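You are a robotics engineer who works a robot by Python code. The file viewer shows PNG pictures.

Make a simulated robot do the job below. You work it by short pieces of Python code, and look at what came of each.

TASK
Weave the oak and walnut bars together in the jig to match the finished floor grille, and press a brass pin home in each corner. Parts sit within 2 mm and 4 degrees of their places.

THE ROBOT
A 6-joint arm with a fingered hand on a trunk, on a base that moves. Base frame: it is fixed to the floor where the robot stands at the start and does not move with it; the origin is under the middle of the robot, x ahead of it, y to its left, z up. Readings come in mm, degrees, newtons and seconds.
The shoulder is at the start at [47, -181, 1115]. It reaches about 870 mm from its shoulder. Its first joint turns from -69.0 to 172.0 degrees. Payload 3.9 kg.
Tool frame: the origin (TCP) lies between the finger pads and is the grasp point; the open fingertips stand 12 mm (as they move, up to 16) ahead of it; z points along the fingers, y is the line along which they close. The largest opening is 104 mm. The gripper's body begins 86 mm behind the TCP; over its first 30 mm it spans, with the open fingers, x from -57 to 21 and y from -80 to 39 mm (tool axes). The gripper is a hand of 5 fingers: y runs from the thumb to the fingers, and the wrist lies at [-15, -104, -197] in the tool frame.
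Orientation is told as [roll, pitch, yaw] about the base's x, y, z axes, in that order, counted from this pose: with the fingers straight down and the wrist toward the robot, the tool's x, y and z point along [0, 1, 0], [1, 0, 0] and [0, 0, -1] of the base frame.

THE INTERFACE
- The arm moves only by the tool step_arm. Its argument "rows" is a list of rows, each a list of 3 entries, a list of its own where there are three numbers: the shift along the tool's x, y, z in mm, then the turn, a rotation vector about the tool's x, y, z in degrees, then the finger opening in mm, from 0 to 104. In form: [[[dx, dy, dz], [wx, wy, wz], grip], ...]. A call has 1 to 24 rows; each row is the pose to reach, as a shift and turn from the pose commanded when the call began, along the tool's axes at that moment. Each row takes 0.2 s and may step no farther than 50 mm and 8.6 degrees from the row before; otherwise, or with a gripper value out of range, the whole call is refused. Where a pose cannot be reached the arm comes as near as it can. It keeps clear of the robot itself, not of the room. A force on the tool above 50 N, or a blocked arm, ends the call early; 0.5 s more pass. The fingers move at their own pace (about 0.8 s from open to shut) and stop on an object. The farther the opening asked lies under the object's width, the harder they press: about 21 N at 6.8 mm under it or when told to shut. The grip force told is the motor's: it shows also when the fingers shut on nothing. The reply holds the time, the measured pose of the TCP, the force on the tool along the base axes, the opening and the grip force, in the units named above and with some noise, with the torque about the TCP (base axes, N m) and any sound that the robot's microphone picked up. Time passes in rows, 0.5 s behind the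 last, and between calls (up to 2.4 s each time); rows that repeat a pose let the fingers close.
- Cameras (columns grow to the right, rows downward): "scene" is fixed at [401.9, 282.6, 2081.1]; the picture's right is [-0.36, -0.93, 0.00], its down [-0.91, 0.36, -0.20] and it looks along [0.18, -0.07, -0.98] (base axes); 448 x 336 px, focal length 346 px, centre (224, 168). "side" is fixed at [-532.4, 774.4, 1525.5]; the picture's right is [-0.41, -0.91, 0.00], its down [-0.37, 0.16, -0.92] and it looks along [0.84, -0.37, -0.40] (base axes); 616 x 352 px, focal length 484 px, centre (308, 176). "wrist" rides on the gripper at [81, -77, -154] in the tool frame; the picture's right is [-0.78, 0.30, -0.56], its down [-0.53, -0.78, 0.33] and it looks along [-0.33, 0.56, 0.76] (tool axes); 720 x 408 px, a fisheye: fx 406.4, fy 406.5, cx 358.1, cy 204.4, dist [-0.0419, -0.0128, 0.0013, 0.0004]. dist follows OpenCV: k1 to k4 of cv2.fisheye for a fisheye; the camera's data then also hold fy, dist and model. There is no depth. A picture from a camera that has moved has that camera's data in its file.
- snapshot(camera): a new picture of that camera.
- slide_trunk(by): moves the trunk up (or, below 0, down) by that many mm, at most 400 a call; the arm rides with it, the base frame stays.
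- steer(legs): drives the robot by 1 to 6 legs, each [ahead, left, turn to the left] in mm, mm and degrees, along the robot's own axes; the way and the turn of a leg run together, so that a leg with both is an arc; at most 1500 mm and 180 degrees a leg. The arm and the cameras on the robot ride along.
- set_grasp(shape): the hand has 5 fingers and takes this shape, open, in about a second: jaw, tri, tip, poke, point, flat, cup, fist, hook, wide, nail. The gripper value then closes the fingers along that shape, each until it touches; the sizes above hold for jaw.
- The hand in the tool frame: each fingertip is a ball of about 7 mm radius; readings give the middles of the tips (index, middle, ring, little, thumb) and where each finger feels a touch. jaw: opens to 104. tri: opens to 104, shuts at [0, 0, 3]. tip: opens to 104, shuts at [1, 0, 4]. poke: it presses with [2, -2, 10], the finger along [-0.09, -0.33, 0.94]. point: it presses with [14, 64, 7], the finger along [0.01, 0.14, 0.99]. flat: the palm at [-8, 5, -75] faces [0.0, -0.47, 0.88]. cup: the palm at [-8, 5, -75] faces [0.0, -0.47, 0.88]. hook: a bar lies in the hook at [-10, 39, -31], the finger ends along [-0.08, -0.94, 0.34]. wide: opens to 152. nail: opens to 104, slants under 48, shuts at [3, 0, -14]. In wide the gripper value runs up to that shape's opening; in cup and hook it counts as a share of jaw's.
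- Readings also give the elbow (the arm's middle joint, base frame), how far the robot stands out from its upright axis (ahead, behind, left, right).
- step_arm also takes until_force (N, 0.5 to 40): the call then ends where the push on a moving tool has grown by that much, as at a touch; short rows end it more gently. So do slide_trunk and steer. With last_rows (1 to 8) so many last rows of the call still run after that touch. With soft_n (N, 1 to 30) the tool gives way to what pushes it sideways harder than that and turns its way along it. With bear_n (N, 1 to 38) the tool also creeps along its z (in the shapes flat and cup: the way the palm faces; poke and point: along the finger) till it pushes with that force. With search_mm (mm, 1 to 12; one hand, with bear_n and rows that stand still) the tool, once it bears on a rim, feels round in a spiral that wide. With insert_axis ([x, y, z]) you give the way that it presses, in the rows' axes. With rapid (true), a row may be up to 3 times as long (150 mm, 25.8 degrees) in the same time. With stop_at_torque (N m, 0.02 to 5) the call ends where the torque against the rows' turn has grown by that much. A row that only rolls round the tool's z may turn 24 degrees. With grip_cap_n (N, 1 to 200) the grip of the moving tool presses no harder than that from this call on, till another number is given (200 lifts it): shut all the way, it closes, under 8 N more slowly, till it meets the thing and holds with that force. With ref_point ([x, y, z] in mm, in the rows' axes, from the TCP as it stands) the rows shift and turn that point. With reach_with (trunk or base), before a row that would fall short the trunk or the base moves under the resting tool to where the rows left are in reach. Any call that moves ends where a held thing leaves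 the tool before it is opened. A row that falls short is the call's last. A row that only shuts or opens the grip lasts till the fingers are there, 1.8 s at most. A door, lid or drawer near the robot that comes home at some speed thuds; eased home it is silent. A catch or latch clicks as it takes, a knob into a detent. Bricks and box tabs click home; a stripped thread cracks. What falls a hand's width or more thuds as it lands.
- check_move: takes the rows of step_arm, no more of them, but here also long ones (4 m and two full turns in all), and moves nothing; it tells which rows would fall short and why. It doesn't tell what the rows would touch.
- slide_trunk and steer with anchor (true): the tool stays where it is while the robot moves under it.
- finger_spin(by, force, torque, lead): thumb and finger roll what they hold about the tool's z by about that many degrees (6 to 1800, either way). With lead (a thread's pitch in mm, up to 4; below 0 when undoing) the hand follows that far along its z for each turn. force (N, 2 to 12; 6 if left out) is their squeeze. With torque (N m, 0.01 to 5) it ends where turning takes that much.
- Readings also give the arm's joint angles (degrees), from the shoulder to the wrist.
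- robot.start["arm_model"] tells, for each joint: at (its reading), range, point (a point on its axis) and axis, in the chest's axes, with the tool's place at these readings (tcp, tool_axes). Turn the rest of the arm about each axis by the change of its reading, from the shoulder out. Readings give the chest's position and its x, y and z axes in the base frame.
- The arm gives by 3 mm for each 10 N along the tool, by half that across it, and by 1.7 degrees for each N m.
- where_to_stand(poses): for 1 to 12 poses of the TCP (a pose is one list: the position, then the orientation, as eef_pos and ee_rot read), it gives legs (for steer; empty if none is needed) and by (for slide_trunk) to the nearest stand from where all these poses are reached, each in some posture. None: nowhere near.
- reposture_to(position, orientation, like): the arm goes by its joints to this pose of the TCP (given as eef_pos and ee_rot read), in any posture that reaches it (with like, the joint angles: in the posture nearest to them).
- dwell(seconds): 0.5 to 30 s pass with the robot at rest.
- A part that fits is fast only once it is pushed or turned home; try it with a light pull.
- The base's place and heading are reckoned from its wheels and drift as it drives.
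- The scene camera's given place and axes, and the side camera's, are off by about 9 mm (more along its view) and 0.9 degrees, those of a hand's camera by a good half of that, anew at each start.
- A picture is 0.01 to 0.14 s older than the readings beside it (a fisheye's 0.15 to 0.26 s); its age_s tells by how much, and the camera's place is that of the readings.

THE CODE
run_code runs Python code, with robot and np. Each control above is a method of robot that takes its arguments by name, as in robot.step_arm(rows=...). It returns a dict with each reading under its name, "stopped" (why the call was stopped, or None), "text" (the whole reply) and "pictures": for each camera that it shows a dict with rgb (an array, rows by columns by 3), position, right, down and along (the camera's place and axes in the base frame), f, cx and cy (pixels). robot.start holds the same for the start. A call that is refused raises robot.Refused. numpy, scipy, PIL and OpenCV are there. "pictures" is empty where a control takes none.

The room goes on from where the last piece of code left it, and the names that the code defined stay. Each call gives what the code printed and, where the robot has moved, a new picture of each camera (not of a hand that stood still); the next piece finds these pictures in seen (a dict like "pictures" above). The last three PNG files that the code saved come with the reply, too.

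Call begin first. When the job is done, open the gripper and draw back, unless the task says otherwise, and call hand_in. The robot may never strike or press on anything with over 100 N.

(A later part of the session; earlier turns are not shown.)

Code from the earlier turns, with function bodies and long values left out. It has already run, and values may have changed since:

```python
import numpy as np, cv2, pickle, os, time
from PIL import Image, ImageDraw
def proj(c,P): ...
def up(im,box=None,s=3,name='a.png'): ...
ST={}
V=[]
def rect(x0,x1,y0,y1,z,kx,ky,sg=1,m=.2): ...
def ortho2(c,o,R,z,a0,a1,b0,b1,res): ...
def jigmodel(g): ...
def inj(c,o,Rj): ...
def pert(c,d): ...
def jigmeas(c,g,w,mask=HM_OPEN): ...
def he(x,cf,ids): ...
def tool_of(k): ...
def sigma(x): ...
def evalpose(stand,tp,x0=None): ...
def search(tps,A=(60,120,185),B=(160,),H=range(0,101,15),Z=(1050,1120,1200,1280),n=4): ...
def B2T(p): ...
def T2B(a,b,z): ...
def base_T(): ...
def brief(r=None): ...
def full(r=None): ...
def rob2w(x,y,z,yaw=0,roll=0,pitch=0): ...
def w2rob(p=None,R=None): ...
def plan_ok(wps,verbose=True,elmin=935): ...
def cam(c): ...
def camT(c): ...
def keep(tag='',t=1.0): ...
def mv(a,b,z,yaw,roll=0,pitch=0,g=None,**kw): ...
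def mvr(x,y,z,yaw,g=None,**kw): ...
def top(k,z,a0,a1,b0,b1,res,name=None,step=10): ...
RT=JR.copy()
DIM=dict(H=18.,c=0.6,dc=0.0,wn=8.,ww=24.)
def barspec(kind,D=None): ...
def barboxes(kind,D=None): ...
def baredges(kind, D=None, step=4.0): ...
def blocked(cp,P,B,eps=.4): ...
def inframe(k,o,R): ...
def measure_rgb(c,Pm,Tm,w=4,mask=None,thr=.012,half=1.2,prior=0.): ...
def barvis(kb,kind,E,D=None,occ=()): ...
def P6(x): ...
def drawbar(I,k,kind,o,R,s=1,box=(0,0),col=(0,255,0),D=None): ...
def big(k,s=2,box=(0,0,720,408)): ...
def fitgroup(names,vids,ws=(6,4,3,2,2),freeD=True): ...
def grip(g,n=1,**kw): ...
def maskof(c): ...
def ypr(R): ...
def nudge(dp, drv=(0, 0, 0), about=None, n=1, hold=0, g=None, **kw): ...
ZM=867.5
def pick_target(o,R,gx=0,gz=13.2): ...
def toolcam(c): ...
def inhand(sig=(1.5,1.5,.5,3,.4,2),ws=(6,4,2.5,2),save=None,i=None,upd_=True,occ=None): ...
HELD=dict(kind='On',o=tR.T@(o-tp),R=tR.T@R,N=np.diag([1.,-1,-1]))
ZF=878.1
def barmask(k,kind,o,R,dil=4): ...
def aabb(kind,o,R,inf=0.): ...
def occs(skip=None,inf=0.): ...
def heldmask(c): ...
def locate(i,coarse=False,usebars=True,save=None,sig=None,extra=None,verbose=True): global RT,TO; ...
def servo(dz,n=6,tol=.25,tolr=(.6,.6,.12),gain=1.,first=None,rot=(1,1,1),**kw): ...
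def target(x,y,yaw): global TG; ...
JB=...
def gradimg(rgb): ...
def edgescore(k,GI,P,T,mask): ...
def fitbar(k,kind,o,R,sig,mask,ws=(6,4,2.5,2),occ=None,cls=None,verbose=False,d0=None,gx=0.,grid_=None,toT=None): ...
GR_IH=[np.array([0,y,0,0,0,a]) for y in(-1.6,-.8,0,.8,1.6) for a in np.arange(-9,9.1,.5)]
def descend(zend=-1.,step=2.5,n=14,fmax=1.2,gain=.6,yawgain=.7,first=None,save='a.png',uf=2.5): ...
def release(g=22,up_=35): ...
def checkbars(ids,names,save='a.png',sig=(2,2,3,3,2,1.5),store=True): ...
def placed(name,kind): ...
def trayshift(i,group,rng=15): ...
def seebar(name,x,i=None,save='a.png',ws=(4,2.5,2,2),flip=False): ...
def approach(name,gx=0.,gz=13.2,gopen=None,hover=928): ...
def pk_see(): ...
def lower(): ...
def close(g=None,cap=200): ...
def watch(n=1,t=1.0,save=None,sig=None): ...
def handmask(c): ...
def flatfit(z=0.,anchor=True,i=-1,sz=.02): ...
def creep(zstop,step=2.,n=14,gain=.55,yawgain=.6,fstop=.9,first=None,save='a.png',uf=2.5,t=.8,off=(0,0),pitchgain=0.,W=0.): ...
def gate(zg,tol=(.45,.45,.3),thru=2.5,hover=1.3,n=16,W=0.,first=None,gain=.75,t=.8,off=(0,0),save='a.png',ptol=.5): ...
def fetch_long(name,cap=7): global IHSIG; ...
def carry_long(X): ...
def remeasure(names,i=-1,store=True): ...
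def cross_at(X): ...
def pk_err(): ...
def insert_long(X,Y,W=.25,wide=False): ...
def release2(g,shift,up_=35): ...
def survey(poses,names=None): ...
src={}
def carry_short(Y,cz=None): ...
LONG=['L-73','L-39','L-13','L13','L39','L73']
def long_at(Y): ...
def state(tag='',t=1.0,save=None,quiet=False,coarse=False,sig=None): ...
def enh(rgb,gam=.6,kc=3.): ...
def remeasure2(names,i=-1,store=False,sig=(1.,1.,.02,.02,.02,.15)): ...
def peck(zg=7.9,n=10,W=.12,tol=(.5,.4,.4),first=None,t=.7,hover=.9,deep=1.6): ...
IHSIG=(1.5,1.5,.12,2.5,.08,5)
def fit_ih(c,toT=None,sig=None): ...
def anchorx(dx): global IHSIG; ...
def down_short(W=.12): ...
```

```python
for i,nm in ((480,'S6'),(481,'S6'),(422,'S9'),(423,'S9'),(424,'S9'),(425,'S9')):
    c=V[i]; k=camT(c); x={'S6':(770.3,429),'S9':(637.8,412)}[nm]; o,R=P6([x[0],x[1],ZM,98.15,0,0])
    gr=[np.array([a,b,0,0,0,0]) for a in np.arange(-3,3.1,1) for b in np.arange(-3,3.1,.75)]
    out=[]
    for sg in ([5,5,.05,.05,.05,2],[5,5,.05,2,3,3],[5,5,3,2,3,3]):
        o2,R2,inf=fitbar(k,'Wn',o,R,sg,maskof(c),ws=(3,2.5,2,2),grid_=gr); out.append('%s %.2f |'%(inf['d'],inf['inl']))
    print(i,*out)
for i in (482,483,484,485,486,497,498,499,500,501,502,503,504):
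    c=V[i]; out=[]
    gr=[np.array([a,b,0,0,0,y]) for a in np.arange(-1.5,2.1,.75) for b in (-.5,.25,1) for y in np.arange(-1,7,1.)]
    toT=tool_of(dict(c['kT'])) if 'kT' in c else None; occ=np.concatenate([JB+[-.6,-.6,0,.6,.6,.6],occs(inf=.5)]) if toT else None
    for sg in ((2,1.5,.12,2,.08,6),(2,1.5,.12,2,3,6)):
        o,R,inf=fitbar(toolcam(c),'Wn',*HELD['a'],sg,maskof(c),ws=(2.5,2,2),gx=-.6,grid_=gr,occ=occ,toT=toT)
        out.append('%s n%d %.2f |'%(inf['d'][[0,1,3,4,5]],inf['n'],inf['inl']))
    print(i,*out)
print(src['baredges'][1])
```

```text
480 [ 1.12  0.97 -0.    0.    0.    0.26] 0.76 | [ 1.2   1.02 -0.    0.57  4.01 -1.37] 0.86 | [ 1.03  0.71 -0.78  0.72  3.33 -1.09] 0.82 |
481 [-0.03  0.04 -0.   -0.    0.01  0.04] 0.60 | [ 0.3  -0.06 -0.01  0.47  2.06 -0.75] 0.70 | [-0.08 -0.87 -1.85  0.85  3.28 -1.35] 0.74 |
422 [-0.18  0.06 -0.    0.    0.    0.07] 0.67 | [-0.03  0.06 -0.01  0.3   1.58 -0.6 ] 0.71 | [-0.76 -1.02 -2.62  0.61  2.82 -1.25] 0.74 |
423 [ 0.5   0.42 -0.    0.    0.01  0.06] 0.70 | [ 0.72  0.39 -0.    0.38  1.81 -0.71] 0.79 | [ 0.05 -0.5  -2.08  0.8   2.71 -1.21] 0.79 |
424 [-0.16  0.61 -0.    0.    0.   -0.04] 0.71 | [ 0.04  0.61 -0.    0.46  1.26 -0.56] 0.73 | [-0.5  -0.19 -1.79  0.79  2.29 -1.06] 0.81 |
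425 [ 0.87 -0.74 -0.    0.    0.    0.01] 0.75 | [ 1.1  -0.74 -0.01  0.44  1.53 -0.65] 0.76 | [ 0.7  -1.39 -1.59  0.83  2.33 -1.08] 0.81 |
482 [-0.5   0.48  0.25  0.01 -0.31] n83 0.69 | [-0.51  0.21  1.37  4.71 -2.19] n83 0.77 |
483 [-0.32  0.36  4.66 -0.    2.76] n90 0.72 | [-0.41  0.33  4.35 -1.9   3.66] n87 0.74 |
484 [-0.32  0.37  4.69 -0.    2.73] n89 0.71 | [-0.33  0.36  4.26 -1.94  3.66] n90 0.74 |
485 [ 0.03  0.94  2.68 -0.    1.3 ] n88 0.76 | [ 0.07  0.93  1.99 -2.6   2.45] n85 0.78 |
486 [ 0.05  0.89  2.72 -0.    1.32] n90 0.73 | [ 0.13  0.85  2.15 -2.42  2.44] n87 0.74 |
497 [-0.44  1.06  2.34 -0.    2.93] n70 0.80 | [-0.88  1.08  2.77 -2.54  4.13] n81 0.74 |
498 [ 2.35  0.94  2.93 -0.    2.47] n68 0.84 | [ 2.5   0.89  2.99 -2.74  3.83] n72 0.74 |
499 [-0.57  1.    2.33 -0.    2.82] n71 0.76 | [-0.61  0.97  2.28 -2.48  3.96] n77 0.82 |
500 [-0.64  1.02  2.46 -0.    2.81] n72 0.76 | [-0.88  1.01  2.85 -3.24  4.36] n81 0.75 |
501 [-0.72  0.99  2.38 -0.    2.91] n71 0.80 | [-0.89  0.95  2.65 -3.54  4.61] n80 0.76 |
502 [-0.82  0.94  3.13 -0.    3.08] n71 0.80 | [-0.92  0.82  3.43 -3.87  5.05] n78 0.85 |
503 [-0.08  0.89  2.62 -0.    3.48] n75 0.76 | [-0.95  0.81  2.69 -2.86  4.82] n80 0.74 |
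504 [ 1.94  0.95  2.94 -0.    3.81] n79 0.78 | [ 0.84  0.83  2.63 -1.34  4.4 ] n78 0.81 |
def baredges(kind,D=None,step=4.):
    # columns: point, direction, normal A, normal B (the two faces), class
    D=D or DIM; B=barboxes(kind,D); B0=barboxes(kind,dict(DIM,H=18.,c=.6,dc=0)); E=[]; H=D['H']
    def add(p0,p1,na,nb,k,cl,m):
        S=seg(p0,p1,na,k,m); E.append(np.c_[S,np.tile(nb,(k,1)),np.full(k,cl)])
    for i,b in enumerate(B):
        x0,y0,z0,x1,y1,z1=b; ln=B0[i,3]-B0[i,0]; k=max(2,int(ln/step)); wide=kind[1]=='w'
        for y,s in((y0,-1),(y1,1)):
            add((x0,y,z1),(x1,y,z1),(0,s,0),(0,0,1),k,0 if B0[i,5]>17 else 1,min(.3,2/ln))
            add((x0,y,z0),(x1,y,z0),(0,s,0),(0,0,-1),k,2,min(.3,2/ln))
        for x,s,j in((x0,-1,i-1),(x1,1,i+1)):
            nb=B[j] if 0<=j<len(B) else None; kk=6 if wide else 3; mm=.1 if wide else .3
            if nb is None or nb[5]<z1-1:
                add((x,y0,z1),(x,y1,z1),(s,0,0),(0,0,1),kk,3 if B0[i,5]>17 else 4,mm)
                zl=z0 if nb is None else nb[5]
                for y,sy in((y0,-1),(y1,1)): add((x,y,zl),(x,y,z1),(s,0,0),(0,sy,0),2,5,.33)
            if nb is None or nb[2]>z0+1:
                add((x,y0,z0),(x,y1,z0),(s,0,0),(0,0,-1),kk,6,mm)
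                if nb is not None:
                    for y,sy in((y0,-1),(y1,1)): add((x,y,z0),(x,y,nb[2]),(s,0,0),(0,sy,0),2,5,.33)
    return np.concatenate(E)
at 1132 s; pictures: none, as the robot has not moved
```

```python
open('h34.py','w').write('''
from scipy.ndimage import map_coordinates
def endx(c,o,R,wide=False):
    k=toolcam(c); img=255*(c['rgb']/255.)**.7; ss=np.arange(78,92,.1); ys=np.linspace(-2,2,5)*(4 if wide else 1); res=[]
    P=np.array([[s,y,DIM['H']] for s in ss for y in ys])@R.T+o; u=proj(k,P)
    pr=np.stack([map_coordinates(img[...,q],[u[:,1],u[:,0]],order=1).reshape(len(ss),len(ys)).mean(1) for q in range(3)],-1)
    ref=pr[(ss>=79.5)&(ss<=81.5)].mean(0); d=np.linalg.norm(pr-ref,axis=1); idx=np.where((d>16)&(ss>81.5))[0]
    if not len(idx): return None
    j=idx[0]; pl=d[j:j+11].max(); jj=j-8+np.argmax(d[j-8:]>pl/2)
    return ss[jj]-85
def fit_ih(c,toT=None,sig=None):
    occ=None
    if toT is not None: occ=np.concatenate([JB+[-.6,-.6,0,.6,.6,.6],occs(inf=.5)])
    o0,R0=HELD['a']; sg=np.array(IHSIG if sig is None else sig,float); kw=dict(gx=HELD.get('gx',0),occ=occ,toT=toT); k=toolcam(c); m=maskof(c)
    o,R,inf=fitbar(k,HELD['kind'],o0,R0,sg,m,ws=(3,2.5,2,2),grid_=GR_IH,**kw)
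    if HELD['kind'][0]=='W':
        ex=endx(c,o,R,HELD['kind'][1]=='w')
        if ex is not None:
            dx=inf['d'][0]+ex; d0=inf['d'].copy(); d0[0]=0; sg[0]=.05
            o,R,inf=fitbar(k,HELD['kind'],o0+R0@[dx,0,0],R0,sg,m,ws=(2,2),d0=d0,**kw); inf['d'][0]+=dx
    HELD['o'],HELD['R']=o,R; return o,R,inf
''')
exec(open('h34.py').read())
IHSIG=(1.,1.5,.12,2.,.08,6)
for i in range(483,517):
    c=V[i]; toT=tool_of(dict(c['kT'])) if 'kT' in c else None
    o,R,inf=fit_ih(c,toT)
    s=''
    if toT is not None:
        ob=toT[0]+toT[1]@(o+R@[0,0,11]); s='X %.2f Y %.2f z %.2f yaw %.2f'%(ob[0]-656,ob[1]-37,ob[2]-11-ZF,(ypr(toT[1]@R)[0])%360-180)
    print(i,inf['d'][[0,1,3,5]],inf['inl'],s,RT.T@np.array(c['F']))
```

```text
483 [-0.6   0.33  4.62  2.74] 0.7  [-0.02  0.08 -0.32]
484 [-0.69  0.32  4.58  2.73] 0.71  [0.15 0.16 0.02]
485 [0.11 0.93 2.7  1.31] 0.73 X 3.84 Y 1.48 z 69.39 yaw -5.21 [-0.1   0.21 -0.23]
486 [0.13 0.9  2.78 1.32] 0.74 X 3.79 Y 1.58 z 69.41 yaw -5.20 [-0.15  0.04 -0.18]
487 [0.04 1.01 2.07 1.1 ] 0.72 X -0.69 Y -0.78 z 29.20 yaw -0.00 [ 0.2  -0.32 -0.1 ]
488 [0.01 0.93 2.15 1.21] 0.74 X 1.48 Y 0.03 z 30.38 yaw 0.11 [-0.17  0.19 -0.09]
489 [0.03 0.9  2.   1.18] 0.69 X 0.23 Y -1.00 z 29.40 yaw 0.07 [ 0.03  0.38 -0.09]
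490 [-0.55  1.45  1.29  2.86] 0.63 X 0.78 Y -1.52 z 29.41 yaw 1.76 [-0.3  -0.16 -0.22]
491 [0.11 1.29 1.65 2.92] 0.74 X -0.31 Y -0.04 z 26.00 yaw 0.82 [-0.17 -0.24 -0.02]
492 [-0.57  1.25  1.83  2.9 ] 0.73 X -0.91 Y -0.42 z 21.81 yaw 0.79 [ 0.03  0.13 -0.14]
493 [0.23 0.81 2.38 1.74] 0.72 X -0.49 Y 0.00 z 15.48 yaw -0.38 [-0.16 -0.07  0.16]
494 [-0.36  0.9   3.34  2.75] 0.77 X -0.83 Y -1.12 z 14.13 yaw 0.66 [ 0.2  -0.01  0.2 ]
495 [-0.31  0.84  3.29  1.85] 0.77 X -0.23 Y -0.27 z 11.70 yaw -0.23 [-0.18  0.03 -0.11]
496 [-0.35  1.12  2.29  2.86] 0.75 X -0.81 Y -0.56 z 9.87 yaw 0.75 [ 0.35 -0.4   0.01]
497 [-0.43  1.06  2.34  2.93] 0.81 X -0.44 Y -0.70 z 8.86 yaw 0.33 [ 0.27 -0.02 -0.05]
498 [-0.58  0.86  2.94  2.42] 0.78 X -0.24 Y -0.61 z 7.65 yaw -0.18 [ 0.39 -0.    2.07]
499 [-0.56  1.    2.33  2.82] 0.76 X -0.31 Y -1.00 z 8.46 yaw 0.22 [ 0.14  0.08 -0.25]
500 [-0.63  1.02  2.44  2.81] 0.76 X -0.67 Y -0.92 z 8.89 yaw 0.20 [ 0.69  0.07 -0.24]
501 [-0.71  0.99  2.38  2.91] 0.82 X -0.65 Y -0.86 z 8.94 yaw 0.31 [ 1.1  -0.12 -0.38]
502 [-0.81  0.95  3.14  3.08] 0.8 X -0.15 Y -0.37 z 7.97 yaw 0.45 [-0.25 -0.19  1.08]
503 [0.   0.91 2.72 3.48] 0.74 X -0.47 Y 0.32 z 7.66 yaw 0.78 [-0.34 -0.59  0.31]
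504 [-0.65  0.83  3.03  3.77] 0.77 X -0.53 Y 0.61 z 10.12 yaw 1.10 [ 0.67 -0.01 -0.11]
505 [-0.47  0.42  1.84  3.35] 0.77 X -0.60 Y -0.13 z 9.39 yaw 0.20 [-0.25  0.88 -0.44]
506 [-0.6   0.38  3.3   3.36] 0.78 X -0.40 Y -0.23 z 7.57 yaw 0.21 [-0.25  1.17  0.31]
507 [-0.5  -0.26  3.63  3.35] 0.72 X -0.48 Y -0.05 z 7.01 yaw 0.20 [-0.17  2.23  1.99]
508 [-0.55  0.04  3.13  3.41] 0.87 X -0.59 Y -0.26 z 7.73 yaw 0.25 [-0.21  1.54 -0.45]
509 [-0.57  0.05  3.15  3.31] 0.75 X -0.53 Y -0.24 z 7.79 yaw 0.16 [ 0.03  1.37 -0.65]
510 [0.   0.22 2.75 3.51] 0.8 X -0.41 Y 0.08 z 8.89 yaw 0.36 [-0.36  0.15 -0.14]
511 [-0.39  0.91  3.63  5.4 ] 0.71 X -0.18 Y -0.74 z 8.35 yaw 2.25 [-0.22  0.61  0.31]
512 [-0.25  1.22  3.29  5.59] 0.78 X -0.22 Y -1.26 z 9.32 yaw 2.44 [ 0.29  0.47 -0.39]
513 [0.31 1.34 3.54 4.51] 0.72 X -0.57 Y 0.32 z 9.37 yaw -0.45 [-0.1   0.2  -0.08]
514 [-0.11  1.3   3.52  4.16] 0.74 X -0.26 Y 0.02 z 8.52 yaw -0.28 [-0.14 -0.18 -0.35]
515 [0.25 0.82 4.15 2.47] 0.7 X -0.48 Y 0.28 z 8.59 yaw -1.46 [ 0.16  0.32 -0.09]
516 [0.11 1.1  3.04 1.32] 0.8 X 0.84 Y 0.31 z 9.51 yaw -1.15 [-0.29 -0.2   0.26]
at 1132 s; pictures: none, as the robot has not moved
```

```python
fr=state(t=.6); remeasure2(LONG,store=True); dx,dy,a=long_at(-30)
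target(dx,-30+dy+.2,180+a)
fr=peck(n=10,zg=8.2,tol=(.45,.4,.4))
```

```text
517 err [-0.02  0.28  9.36] rot [ 0.18  0.13 -1.38] | ih [0.05 1.13 3.07 1.47] 0.75 jig 0.75 F [-0.37 -0.33  0.42]
   L-73 [-0.41 -0.74] -0.07 n 167 0.91 sd [0.03 0.07 0.02]
   L-39 [ 0.53 -0.69] 0.05 n 138 0.89 sd [0.04 0.17 0.03]
   L-13 [ 0.33 -0.2 ] -0.25 n 154 0.87 sd [0.04 0.22 0.03]
   L13 [ 0.72 -0.08] -0.02 n 105 0.81 sd [0.06 0.24 0.04]
   L39 [0.4  0.03] -0.03 n 57 0.93 sd [0.09 0.28 0.05]
   L73 [0.66 0.26] 0.03 n 19 0.95 sd [0.14 0.63 0.09]
long at -30 dx [-0.44  0.56  0.2   0.71  0.39  0.81] dy [-0.74 -0.69 -0.2  -0.08  0.03 -0.22] -> dx 0.46 (spread 0.51) dy -0.33 yaw 0.24 (spread 0.40)
518 err [0.32 0.47 9.44] rot [ 0.15  0.12 -1.24] | ih [0.08 1.11 3.08 1.48] 0.74 jig 0.86 F [ 0.12 -0.26  0.31]
519 err [0.22 0.13 9.42] rot [-0.05  0.05  0.01] | ih [-0.11  0.86  3.12  1.48] 0.86 jig 0.85 F [-0.47 -0.13  0.03]
  go
520 err [-0.97  0.66  7.22] rot [0.85 0.03 0.05] | ih [0.98 0.92 2.23 1.52] 0.79 jig 0.85 F [-1.72 -0.25  0.97]
  lift
521 err [-0.81  0.26  9.29] rot [ 2.43 -0.01  1.07] | ih [0.8  1.02 0.67 2.55] 0.77 jig 0.83 F [-0.89  0.2   0.07]
522 err [-0.79  0.11  9.33] rot [0.76 0.02 0.96] | ih [1.32 0.97 0.95 3.17] 0.7 jig 0.79 F [-2.22  0.03  0.15]
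523 err [-0.68 -0.21  9.67] rot [-0.27  0.12  1.44] | ih [0.93 0.88 2.02 4.42] 0.74 jig 0.79 F [-1.46  0.88 -0.27]
  force stop
524 err [-0.7  -0.16  9.61] rot [-0.57  0.31  1.54] | ih [0.87 0.86 2.38 4.74] 0.73 jig 0.79 F [-1.34  0.44  0.21]
  force stop
525 err [ 1.49 -0.11  9.72] rot [ 0.14 -0.08  1.28] | ih [-1.01  0.62  1.85  4.45] 0.76 jig 0.76 F [-2.5   1.05 -0.19]
526 err [1.16 0.02 9.34] rot [-0.09 -0.02  1.44] | ih [-0.94  0.45  2.09  5.61] 0.7 jig 0.77 F [-1.74  1.4   0.99]
527 err [-1.18 -0.12  9.54] rot [-1.9 -0.   1.1] | ih [0.41 0.86 3.68 6.58] 0.75 jig 0.79 F [ 0.17  0.32 -0.34]
528 err [-1.25  0.37  8.71] rot [-1.24  0.08  0.31] | ih [0.92 1.15 3.06 6.78] 0.79 jig 0.79 F [-0.54 -0.06  0.28]
  not through
at 1147 s; pictures: scene, wrist, side, a.png
```

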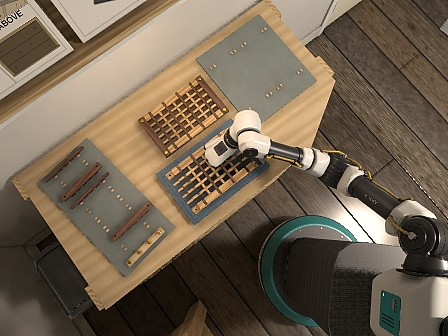

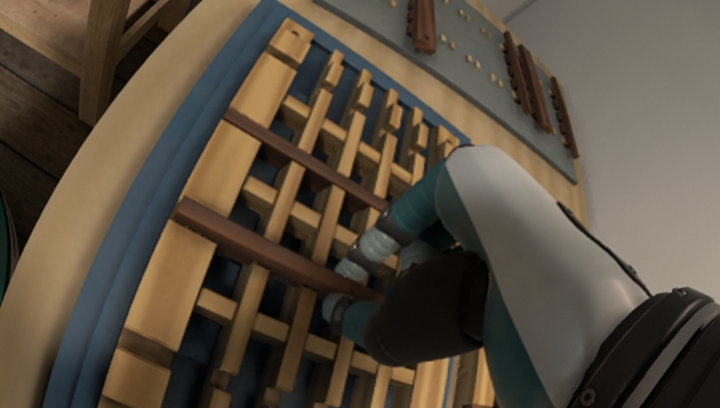

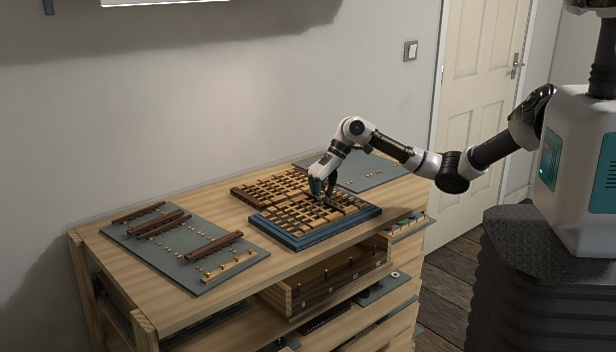

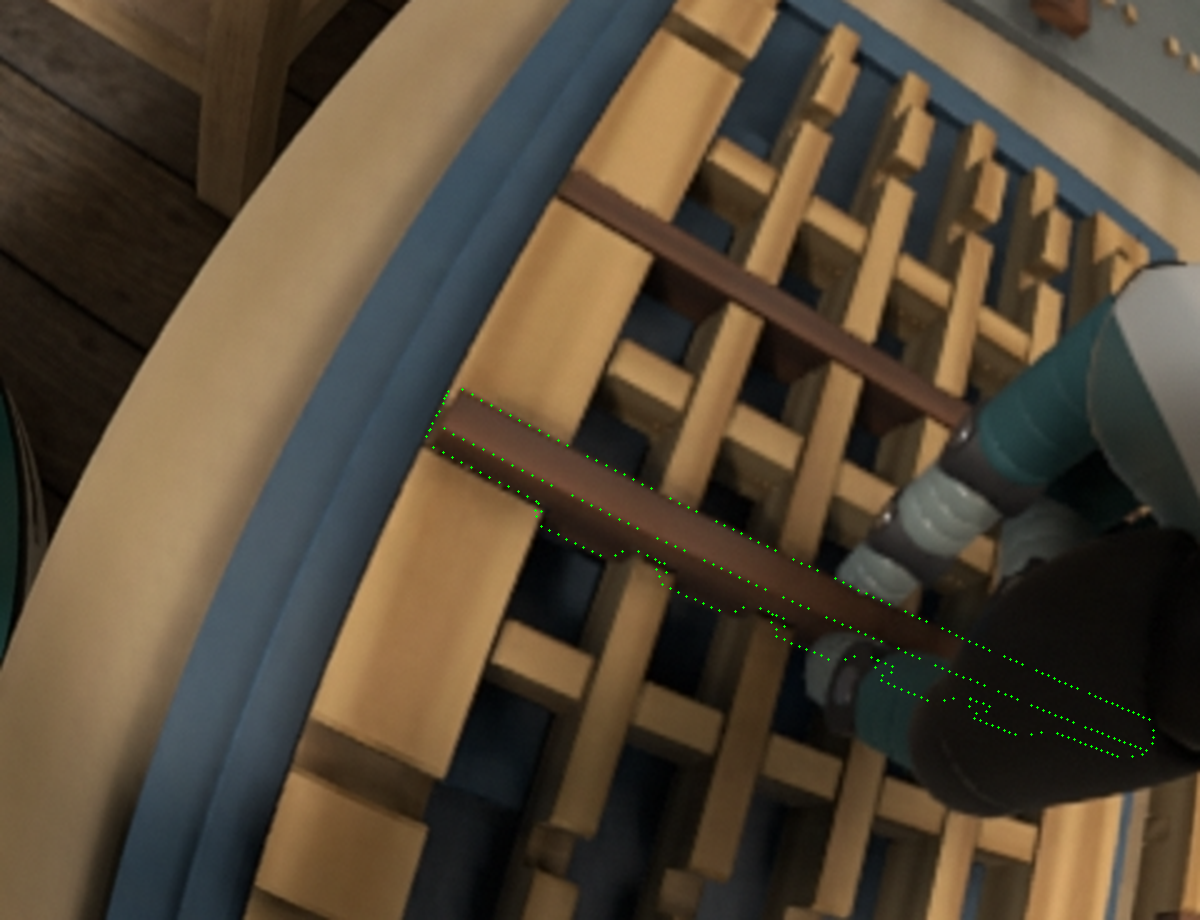

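```python
ims=[]
for i in (497,502,509,516,519,520,521,522,523,525,527,528):
    c=V[i]; toT=tool_of(dict(c['kT'])); o,R,inf=fit_ih(c,toT); o=o-R@[inf['d'][0],0,0]; k=toolcam(c)
    ss=np.arange(74,94,.1); ys=np.arange(7,-9,-.1); P=np.array([[s,y,DIM['H']] for y in ys for s in ss])@R.T+o; u=proj(k,P); img=255*(c['rgb']/255.)**.6
    im=np.stack([map_coordinates(img[...,q],[u[:,1],u[:,0]],order=3).reshape(len(ys),len(ss)) for q in range(3)],-1).clip(0,255).astype(np.uint8)
    im[::6,110]=(0,255,0); I=Image.fromarray(im).resize((400,320)); ImageDraw.Draw(I).text((3,3),str(i)+' %.2f'%inf['d'][0]); ims.append(np.array(I))
Image.fromarray(np.vstack([np.hstack(ims[j:j+4]) for j in (0,4,8)])).save('b.png')
```

```text
at 1147 s; pictures: b.png
```

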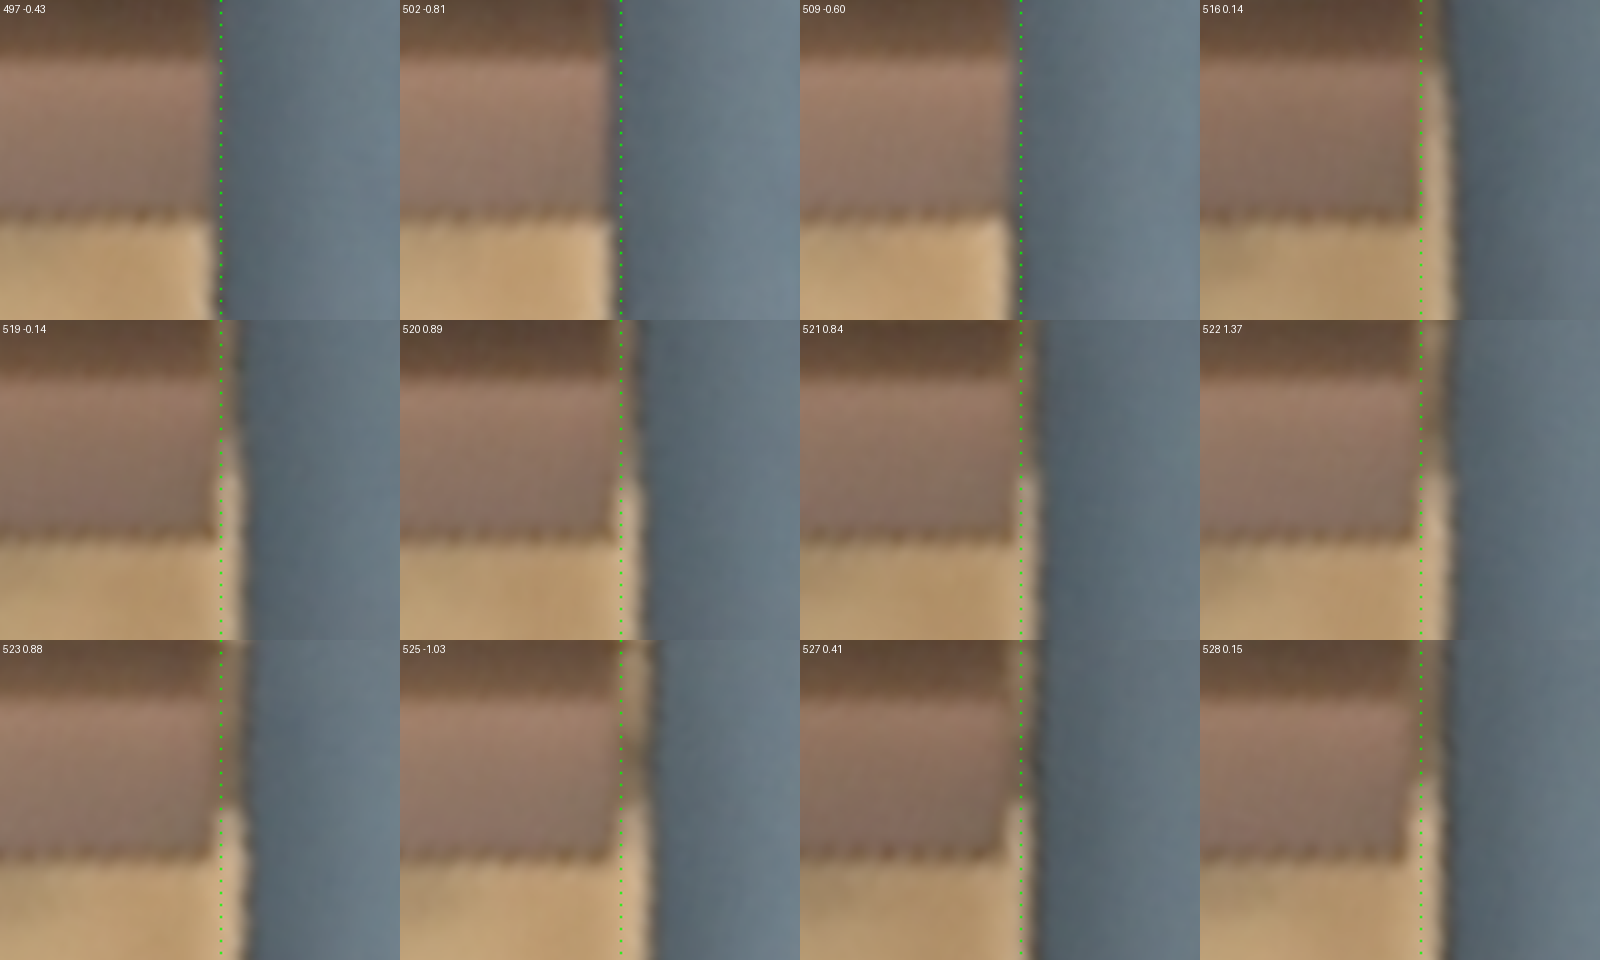

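```python
t=open('h34.py').read().replace("ys=np.linspace(-2,2,5)*(4 if wide else 1)","ys=np.linspace(-8,8,5) if wide else np.linspace(-3.,-2,3)").replace("dx=inf['d'][0]+ex;","dx=inf['d'][0]+ex; dx=np.clip(dx,-.5,.5) if HELD.get('clamp') else dx;").replace("if ex is not None:","if ex is None: ex=-inf['d'][0]\n        if True:")
t+='''
def anchorx(dx):
    global IHSIG
    o,R=HELD['a']; HELD['a']=(o+R@[dx,0,0],R); HELD['clamp']=True; IHSIG=(.4,1.5,.12,2.,.08,6)
'''
open('h34.py','w').write(t); exec(t)
anchorx(-.35)
for i in (497,502,509,516,519,520,521,522,523,525,527,528):
    c=V[i]; toT=tool_of(dict(c['kT'])); o,R,inf=fit_ih(c,toT); ob=toT[0]+toT[1]@(o+R@[0,0,11])
    print(i,inf['d'][[0,1,3,5]],'X %.2f Y %.2f z %.2f yaw %.2f'%(ob[0]-656,ob[1]-37,ob[2]-11-ZF,(ypr(toT[1]@R)[0])%360-180),RT.T@np.array(c['F']))
fr=state(t=.6); remeasure2(LONG,store=True); dx,dy,a=long_at(-30)
```

```text
497 [-0.17  1.08  2.46  2.92] X -0.35 Y -0.72 z 8.86 yaw 0.33 [ 0.27 -0.02 -0.05]
502 [-0.5   0.94  3.17  3.1 ] X -0.11 Y -0.36 z 7.97 yaw 0.46 [-0.25 -0.19  1.08]
509 [-0.41 -0.05  3.04  3.39] X -0.33 Y -0.14 z 7.79 yaw 0.24 [ 0.03  1.37 -0.65]
516 [0.45 1.11 3.1  1.31] X 0.86 Y 0.30 z 9.51 yaw -1.15 [-0.29 -0.2   0.26]
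519 [0.24 0.83 3.12 1.51] X 0.68 Y 0.03 z 9.43 yaw 0.28 [-0.47 -0.13  0.03]
520 [0.08 0.9  2.42 1.56] X 0.74 Y 0.52 z 7.22 yaw 0.33 [-1.72 -0.25  0.97]
521 [0.13 1.02 1.16 2.57] X 0.66 Y 0.09 z 9.31 yaw 1.33 [-0.89  0.2   0.07]
522 [0.39 0.89 0.94 3.19] X 0.94 Y 0.03 z 9.33 yaw 1.22 [-2.22  0.03  0.15]
523 [0.2  0.77 2.03 4.44] X 0.86 Y -0.28 z 9.67 yaw 1.70 [-1.46  0.88 -0.27]
525 [0.35 0.81 2.22 4.4 ] X 0.92 Y -0.39 z 9.73 yaw 1.47 [-2.5   1.04 -0.19]
527 [-0.29  0.75  3.92  6.61] X 0.33 Y -0.24 z 9.55 yaw 1.37 [ 0.17  0.32 -0.34]
528 [-0.09  1.05  3.87  6.85] X 0.56 Y 0.16 z 8.71 yaw 0.62 [-0.54 -0.06  0.28]
529 err [0.04 0.23 8.64] rot [-2.08  0.13  0.54] | ih [0.02 1.16 3.91 6.98] 0.62 jig 0.77 F [-0.35  0.2   0.23]
   L-73 [-0.49 -0.76] -0.06 n 88 0.82 sd [0.04 0.09 0.03]
   L-39 [ 0.57 -0.14] -0.02 n 166 0.87 sd [0.03 0.15 0.02]
   L-13 [ 0.58 -0.14] -0.05 n 156 0.85 sd [0.04 0.22 0.03]
   L13 [ 0.65 -0.14] -0.05 n 102 0.81 sd [0.06 0.23 0.04]
   L39 [ 0.31 -0.04] 0.08 n 77 0.95 sd [0.08 0.24 0.05]
   L73 [0.63 0.71] -0.01 n 37 1.0 sd [0.11 0.34 0.06]
long at -30 dx [-0.52  0.57  0.56  0.63  0.35  0.62] dy [-0.76 -0.14 -0.14 -0.14 -0.04  0.71] -> dx 0.49 (spread 0.27) dy -0.07 yaw 0.42 (spread 0.50)
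at 1148 s; pictures: scene, wrist, side
```

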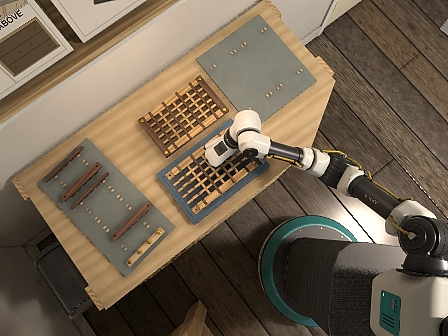

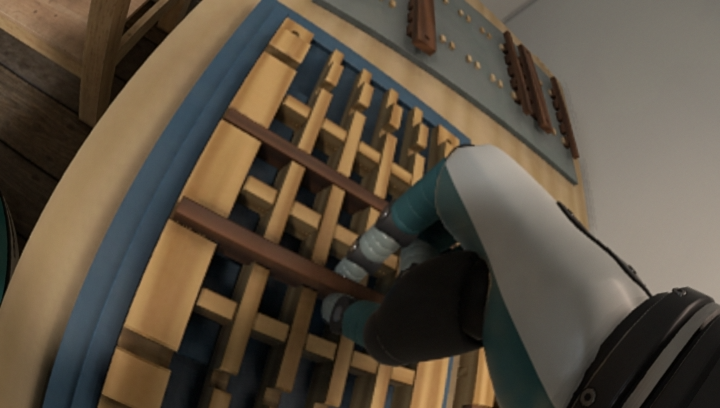

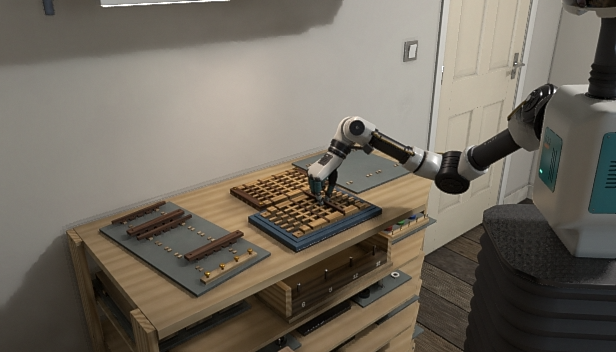

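```python
open('h35.py','w').write('''
def peck(zg=8.4,n=10,W=.12,tol=(.5,.4,.4),first=None,t=.7,hover=.9,zend=5.2):
    e,er=state(t=t) if first is None else first
    for j in range(n):
        if ST['inf']['inl']<.45 or V[-1]['inl']<.5: print('poor fit'); return None
        F=ST['Fm']; f=F[2]+W; side=np.hypot(F[0],F[1]); Fx=np.where(np.abs(F[:2])>.45,F[:2],0); uf=3.
        if e[2]<zend: print('  through'); return e,er
        ok=abs(e[0])<tol[0] and abs(e[1])<tol[1] and abs(er[2])<tol[2] and side<.9; rv=np.zeros(3)
        pen=zg-.36*max(f,0)-e[2]
        if e[2]<zg+.1 and (pen>.5 or f<.45+.8*side) and f<3.2:
            d=[*(Fx*.4),-1.]; print('  deeper')
        elif e[2]<zg+.1:
            d=[*(-e[:2]*.3+Fx*.25),zg+hover-e[2]+.3]; print('  lift'); uf=5
        elif ok:
            d=[*(-e[:2]*.3+Fx*.25),-(e[2]-zg)-.8]; print('  go')
        else:
            v=-e[:2]*.5; v=np.where(v*Fx<0,0,v)+Fx*.3
            d=[*v,(zg+hover-e[2])*.6 if abs(zg+hover-e[2])>.4 else 0]; uf=4
            if abs(er[2])>tol[2]*.7: rv[2]=-er[2]*.85
            if abs(er[1])>.5: rv[1]=-er[1]*.6
            if abs(er[0])>2: rv[0]=-er[0]*.5
        r=nudge(d,rv,about=ST['bar'][0],until_force=uf)
        if r['stopped']: print('  force stop')
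        e,er=state(save='a.png',t=t)
    print('  not through'); return None
''')
exec(open('h35.py').read())
target(0.35,-30+.1,180.3)
fr=peck(n=10)
```

```text
530 err [ 0.17 -0.07  8.64] rot [-2.29  0.15  0.56] | ih [0.01 1.16 4.12 7.07] 0.63 jig 0.87 F [-0.46  0.42 -0.24]
531 err [ 0.46 -0.33  9.07] rot [-0.32 -0.12  0.08] | ih [0.12 1.19 3.23 7.07] 0.81 jig 0.86 F [-0.87  0.31  0.15]
532 err [-0.2   0.01  9.15] rot [-1.02 -0.03 -1.92] | ih [0.02 1.17 3.91 5.09] 0.81 jig 0.86 F [-0.16 -0.19 -0.16]
533 err [-0.18 -0.14  9.3 ] rot [-0.57  0.06 -0.81] | ih [-0.02  1.08  3.44  4.67] 0.77 jig 0.83 F [ 0.03 -0.3   0.03]
534 err [-0.13 -0.38  9.34] rot [-0.35  0.21 -0.75] | ih [-0.15  0.99  3.2   3.98] 0.83 jig 0.84 F [0.17 0.35 0.25]
535 err [-0.18 -0.5   9.37] rot [-0.17  0.29 -0.96] | ih [-0.11  1.02  3.03  3.28] 0.82 jig 0.83 F [-0.21  0.77 -0.38]
536 err [-0.54  0.6   9.43] rot [-0.68  0.38  0.21] | ih [0.13 1.17 3.52 3.48] 0.8 jig 0.85 F [ 0.02 -0.5  -0.26]
537 err [-0.95  0.61  9.33] rot [-0.57  0.39  0.23] | ih [0.49 1.2  3.4  3.5 ] 0.8 jig 0.85 F [ 0.09 -0.38  0.27]
538 err [0.27 0.   9.38] rot [-1.11  0.41  1.11] | ih [-0.06  0.96  3.99  4.38] 0.71 jig 0.86 F [-0.67  0.11 -0.04]
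539 err [-0.02  0.15  9.36] rot [-0.45  0.21  1.29] | ih [-0.29  0.91  3.16  5.36] 0.81 jig 0.87 F [-0.22  0.02 -0.22]
540 err [ 0.01 -0.11  9.46] rot [-1.11  0.31  0.57] | ih [-0.28  0.92  3.82  5.63] 0.7 jig 0.85 F [-0.14 -0.21 -0.12]
  not through
at 1161 s; pictures: scene, wrist, side, a.png
```

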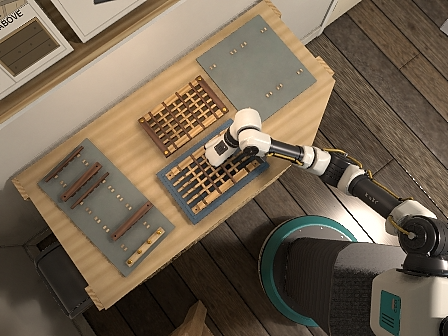

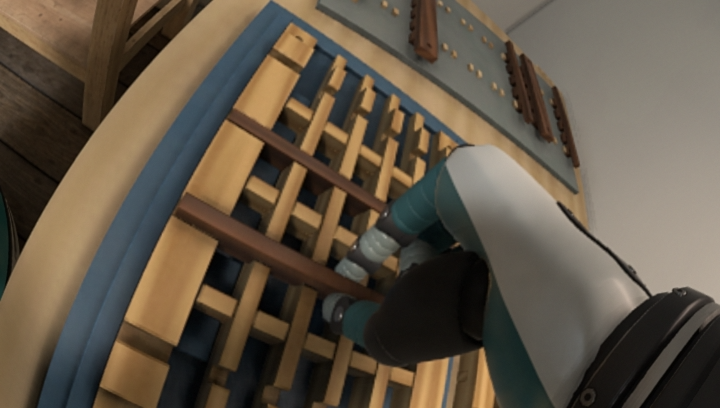

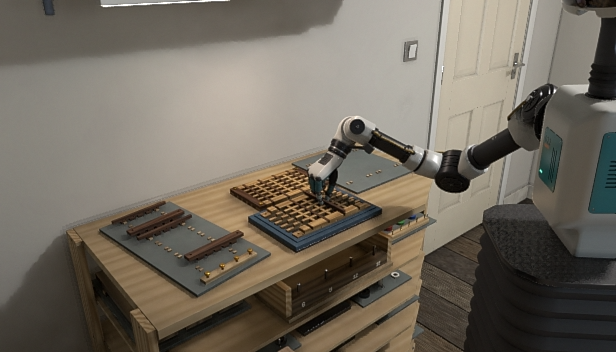

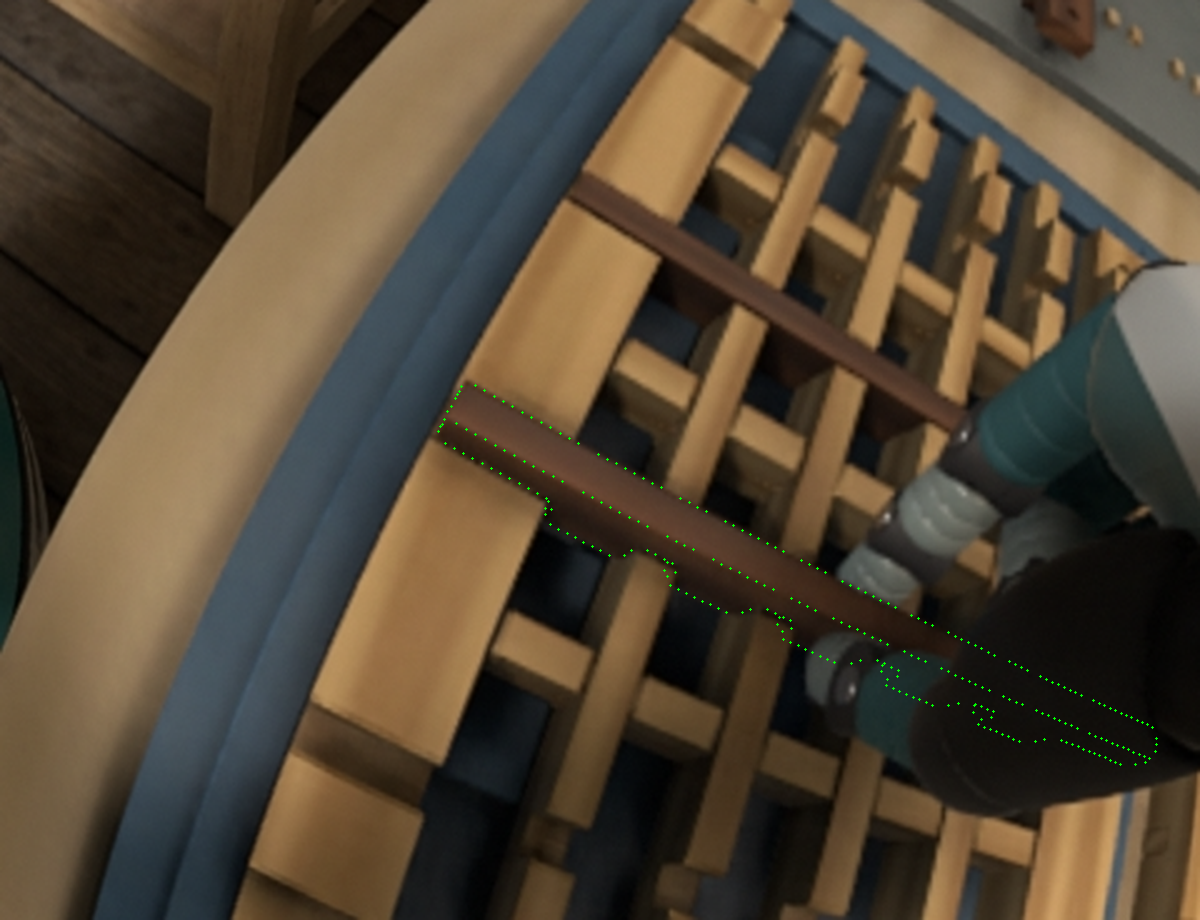

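```python
fr=peck(n=10,tol=(.55,.45,.42))
```

```text
541 err [-0.01 -0.1   9.5 ] rot [-1.23  0.31  0.56] | ih [-0.26  0.92  3.93  5.61] 0.72 jig 0.85 F [ 0.48  0.01 -0.44]
542 err [ 0.02 -0.1   9.51] rot [-0.27  0.08 -0.13] | ih [-0.14  0.96  3.39  5.41] 0.83 jig 0.85 F [ 0.21 -0.23 -0.17]
  go
543 err [0.23 0.18 8.3 ] rot [-0.35  0.11 -2.02] | ih [0.08 0.98 3.45 3.52] 0.79 jig 0.86 F [-0.68  0.1   2.45]
  lift
544 err [ 0.2  -0.01  8.43] rot [-0.06  0.11 -2.06] | ih [0.1  0.96 3.17 3.49] 0.81 jig 0.85 F [-0.09  0.36  0.59]
  deeper
545 err [ 0.2  -0.06  8.19] rot [-0.99  0.13 -2.03] | ih [0.07 0.78 4.11 3.52] 0.76 jig 0.85 F [-0.13  0.59  1.58]
  lift
546 err [-0.25 -0.19  9.21] rot [-0.66  0.14 -1.8 ] | ih [-0.14  0.94  3.72  3.74] 0.75 jig 0.79 F [ 0.31 -0.09 -0.25]
547 err [-0.51 -0.51  9.12] rot [-0.61  0.32 -1.3 ] | ih [-0.05  0.95  3.71  2.98] 0.78 jig 0.79 F [-0.27  0.54  0.04]
548 err [ 0.24 -0.35  9.32] rot [-1.47  0.22  0.98] | ih [-0.05  0.98  4.44  4.02] 0.73 jig 0.86 F [-0.6  -0.16  0.09]
549 err [ 0.34 -0.07  9.46] rot [-1.75  0.33  1.13] | ih [-0.24  0.98  4.72  4.96] 0.72 jig 0.87 F [-0.37  0.1   0.27]
550 err [ 0.16 -0.28  8.56] rot [-1.76  0.39  0.19] | ih [-0.11  1.    4.74  5.03] 0.81 jig 0.87 F [-0.73  0.01  0.47]
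  go
551 err [ 0.26 -0.23  8.57] rot [-2.    0.4   0.25] | ih [-0.21  0.97  4.98  5.09] 0.8 jig 0.88 F [-0.14  0.    0.17]
  not through
at 1174 s; pictures: scene, wrist, side, a.png
```

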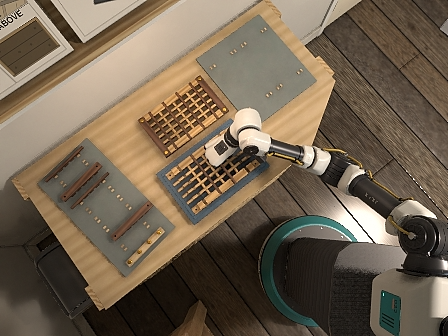

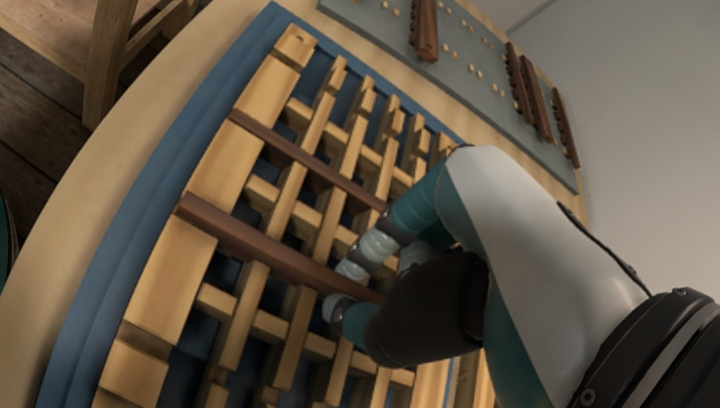

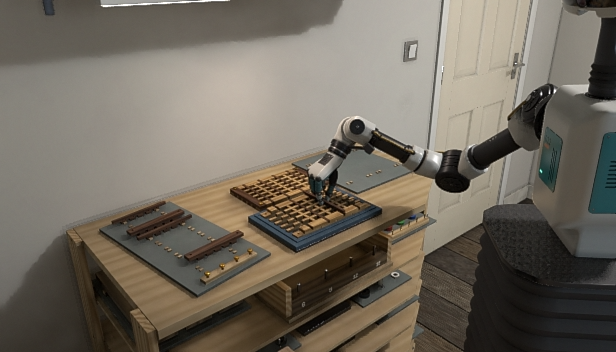

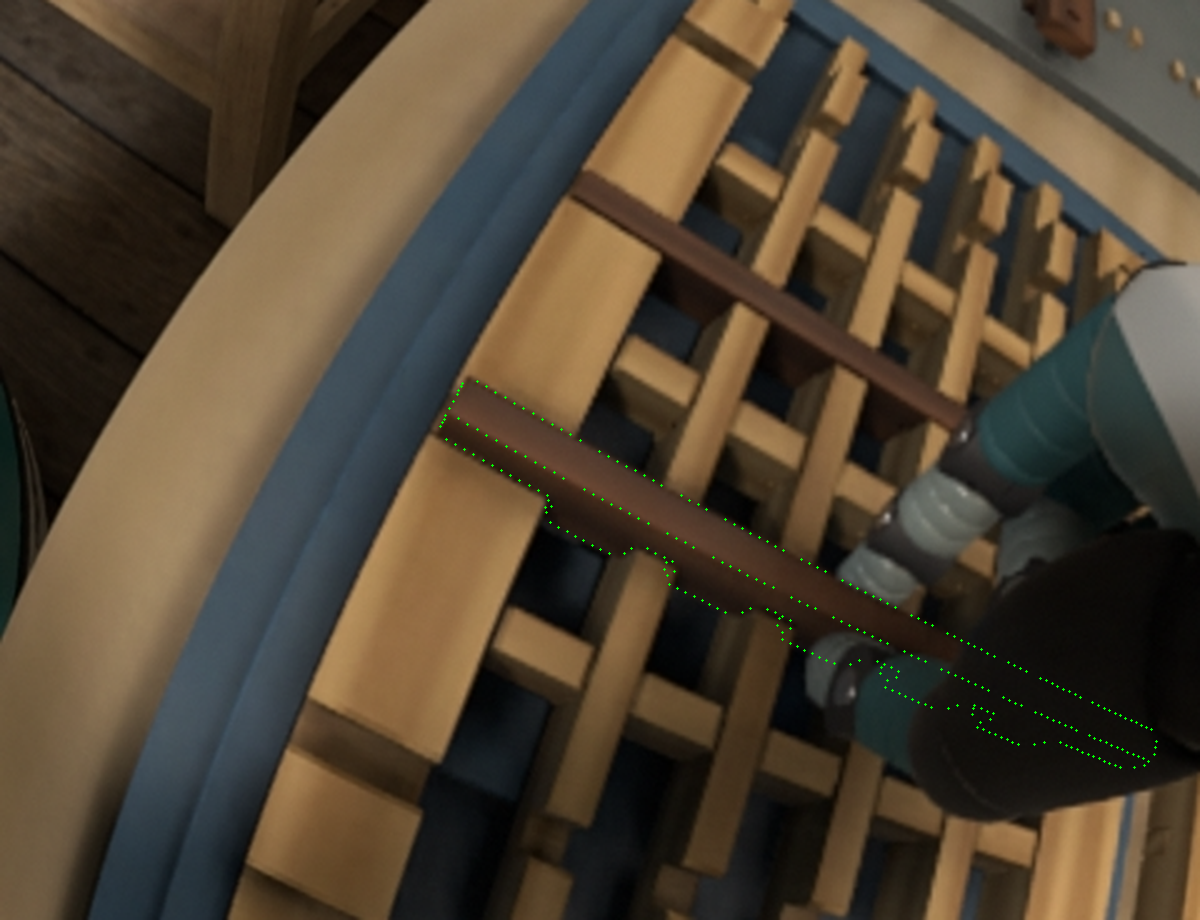

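```python
def gatepic(ids,Y,name='b.png',z=18.7):
    ims=[]
    for i in ids:
        c=V[i]; k=c['kT']; xs=np.arange(-92,12,.075); ys=np.arange(Y+16,Y-11,-.075)
        X_,Y_=np.meshgrid(xs+656,ys+67); P=np.stack([X_,Y_,np.full_like(X_,ZF+z)],-1).reshape(-1,3); u=proj(k,P); img=255*(c['rgb']/255.)**.55
        im=np.stack([map_coordinates(img[...,q],[u[:,1],u[:,0]],order=3).reshape(X_.shape) for q in range(3)],-1).clip(0,255).astype(np.uint8)
        im[np.argmin(abs(ys-(Y-4))),::14]=(0,255,0)
        I=Image.fromarray(im); ImageDraw.Draw(I).text((3,3),str(i)); ims.append(np.array(I))
    Image.fromarray(np.vstack(ims)).save(name)
gatepic([509,520,543,551],-30); gatepic([471,472,468,460],30,'c.png')
```

```text
at 1174 s; pictures: b.png, c.png
```

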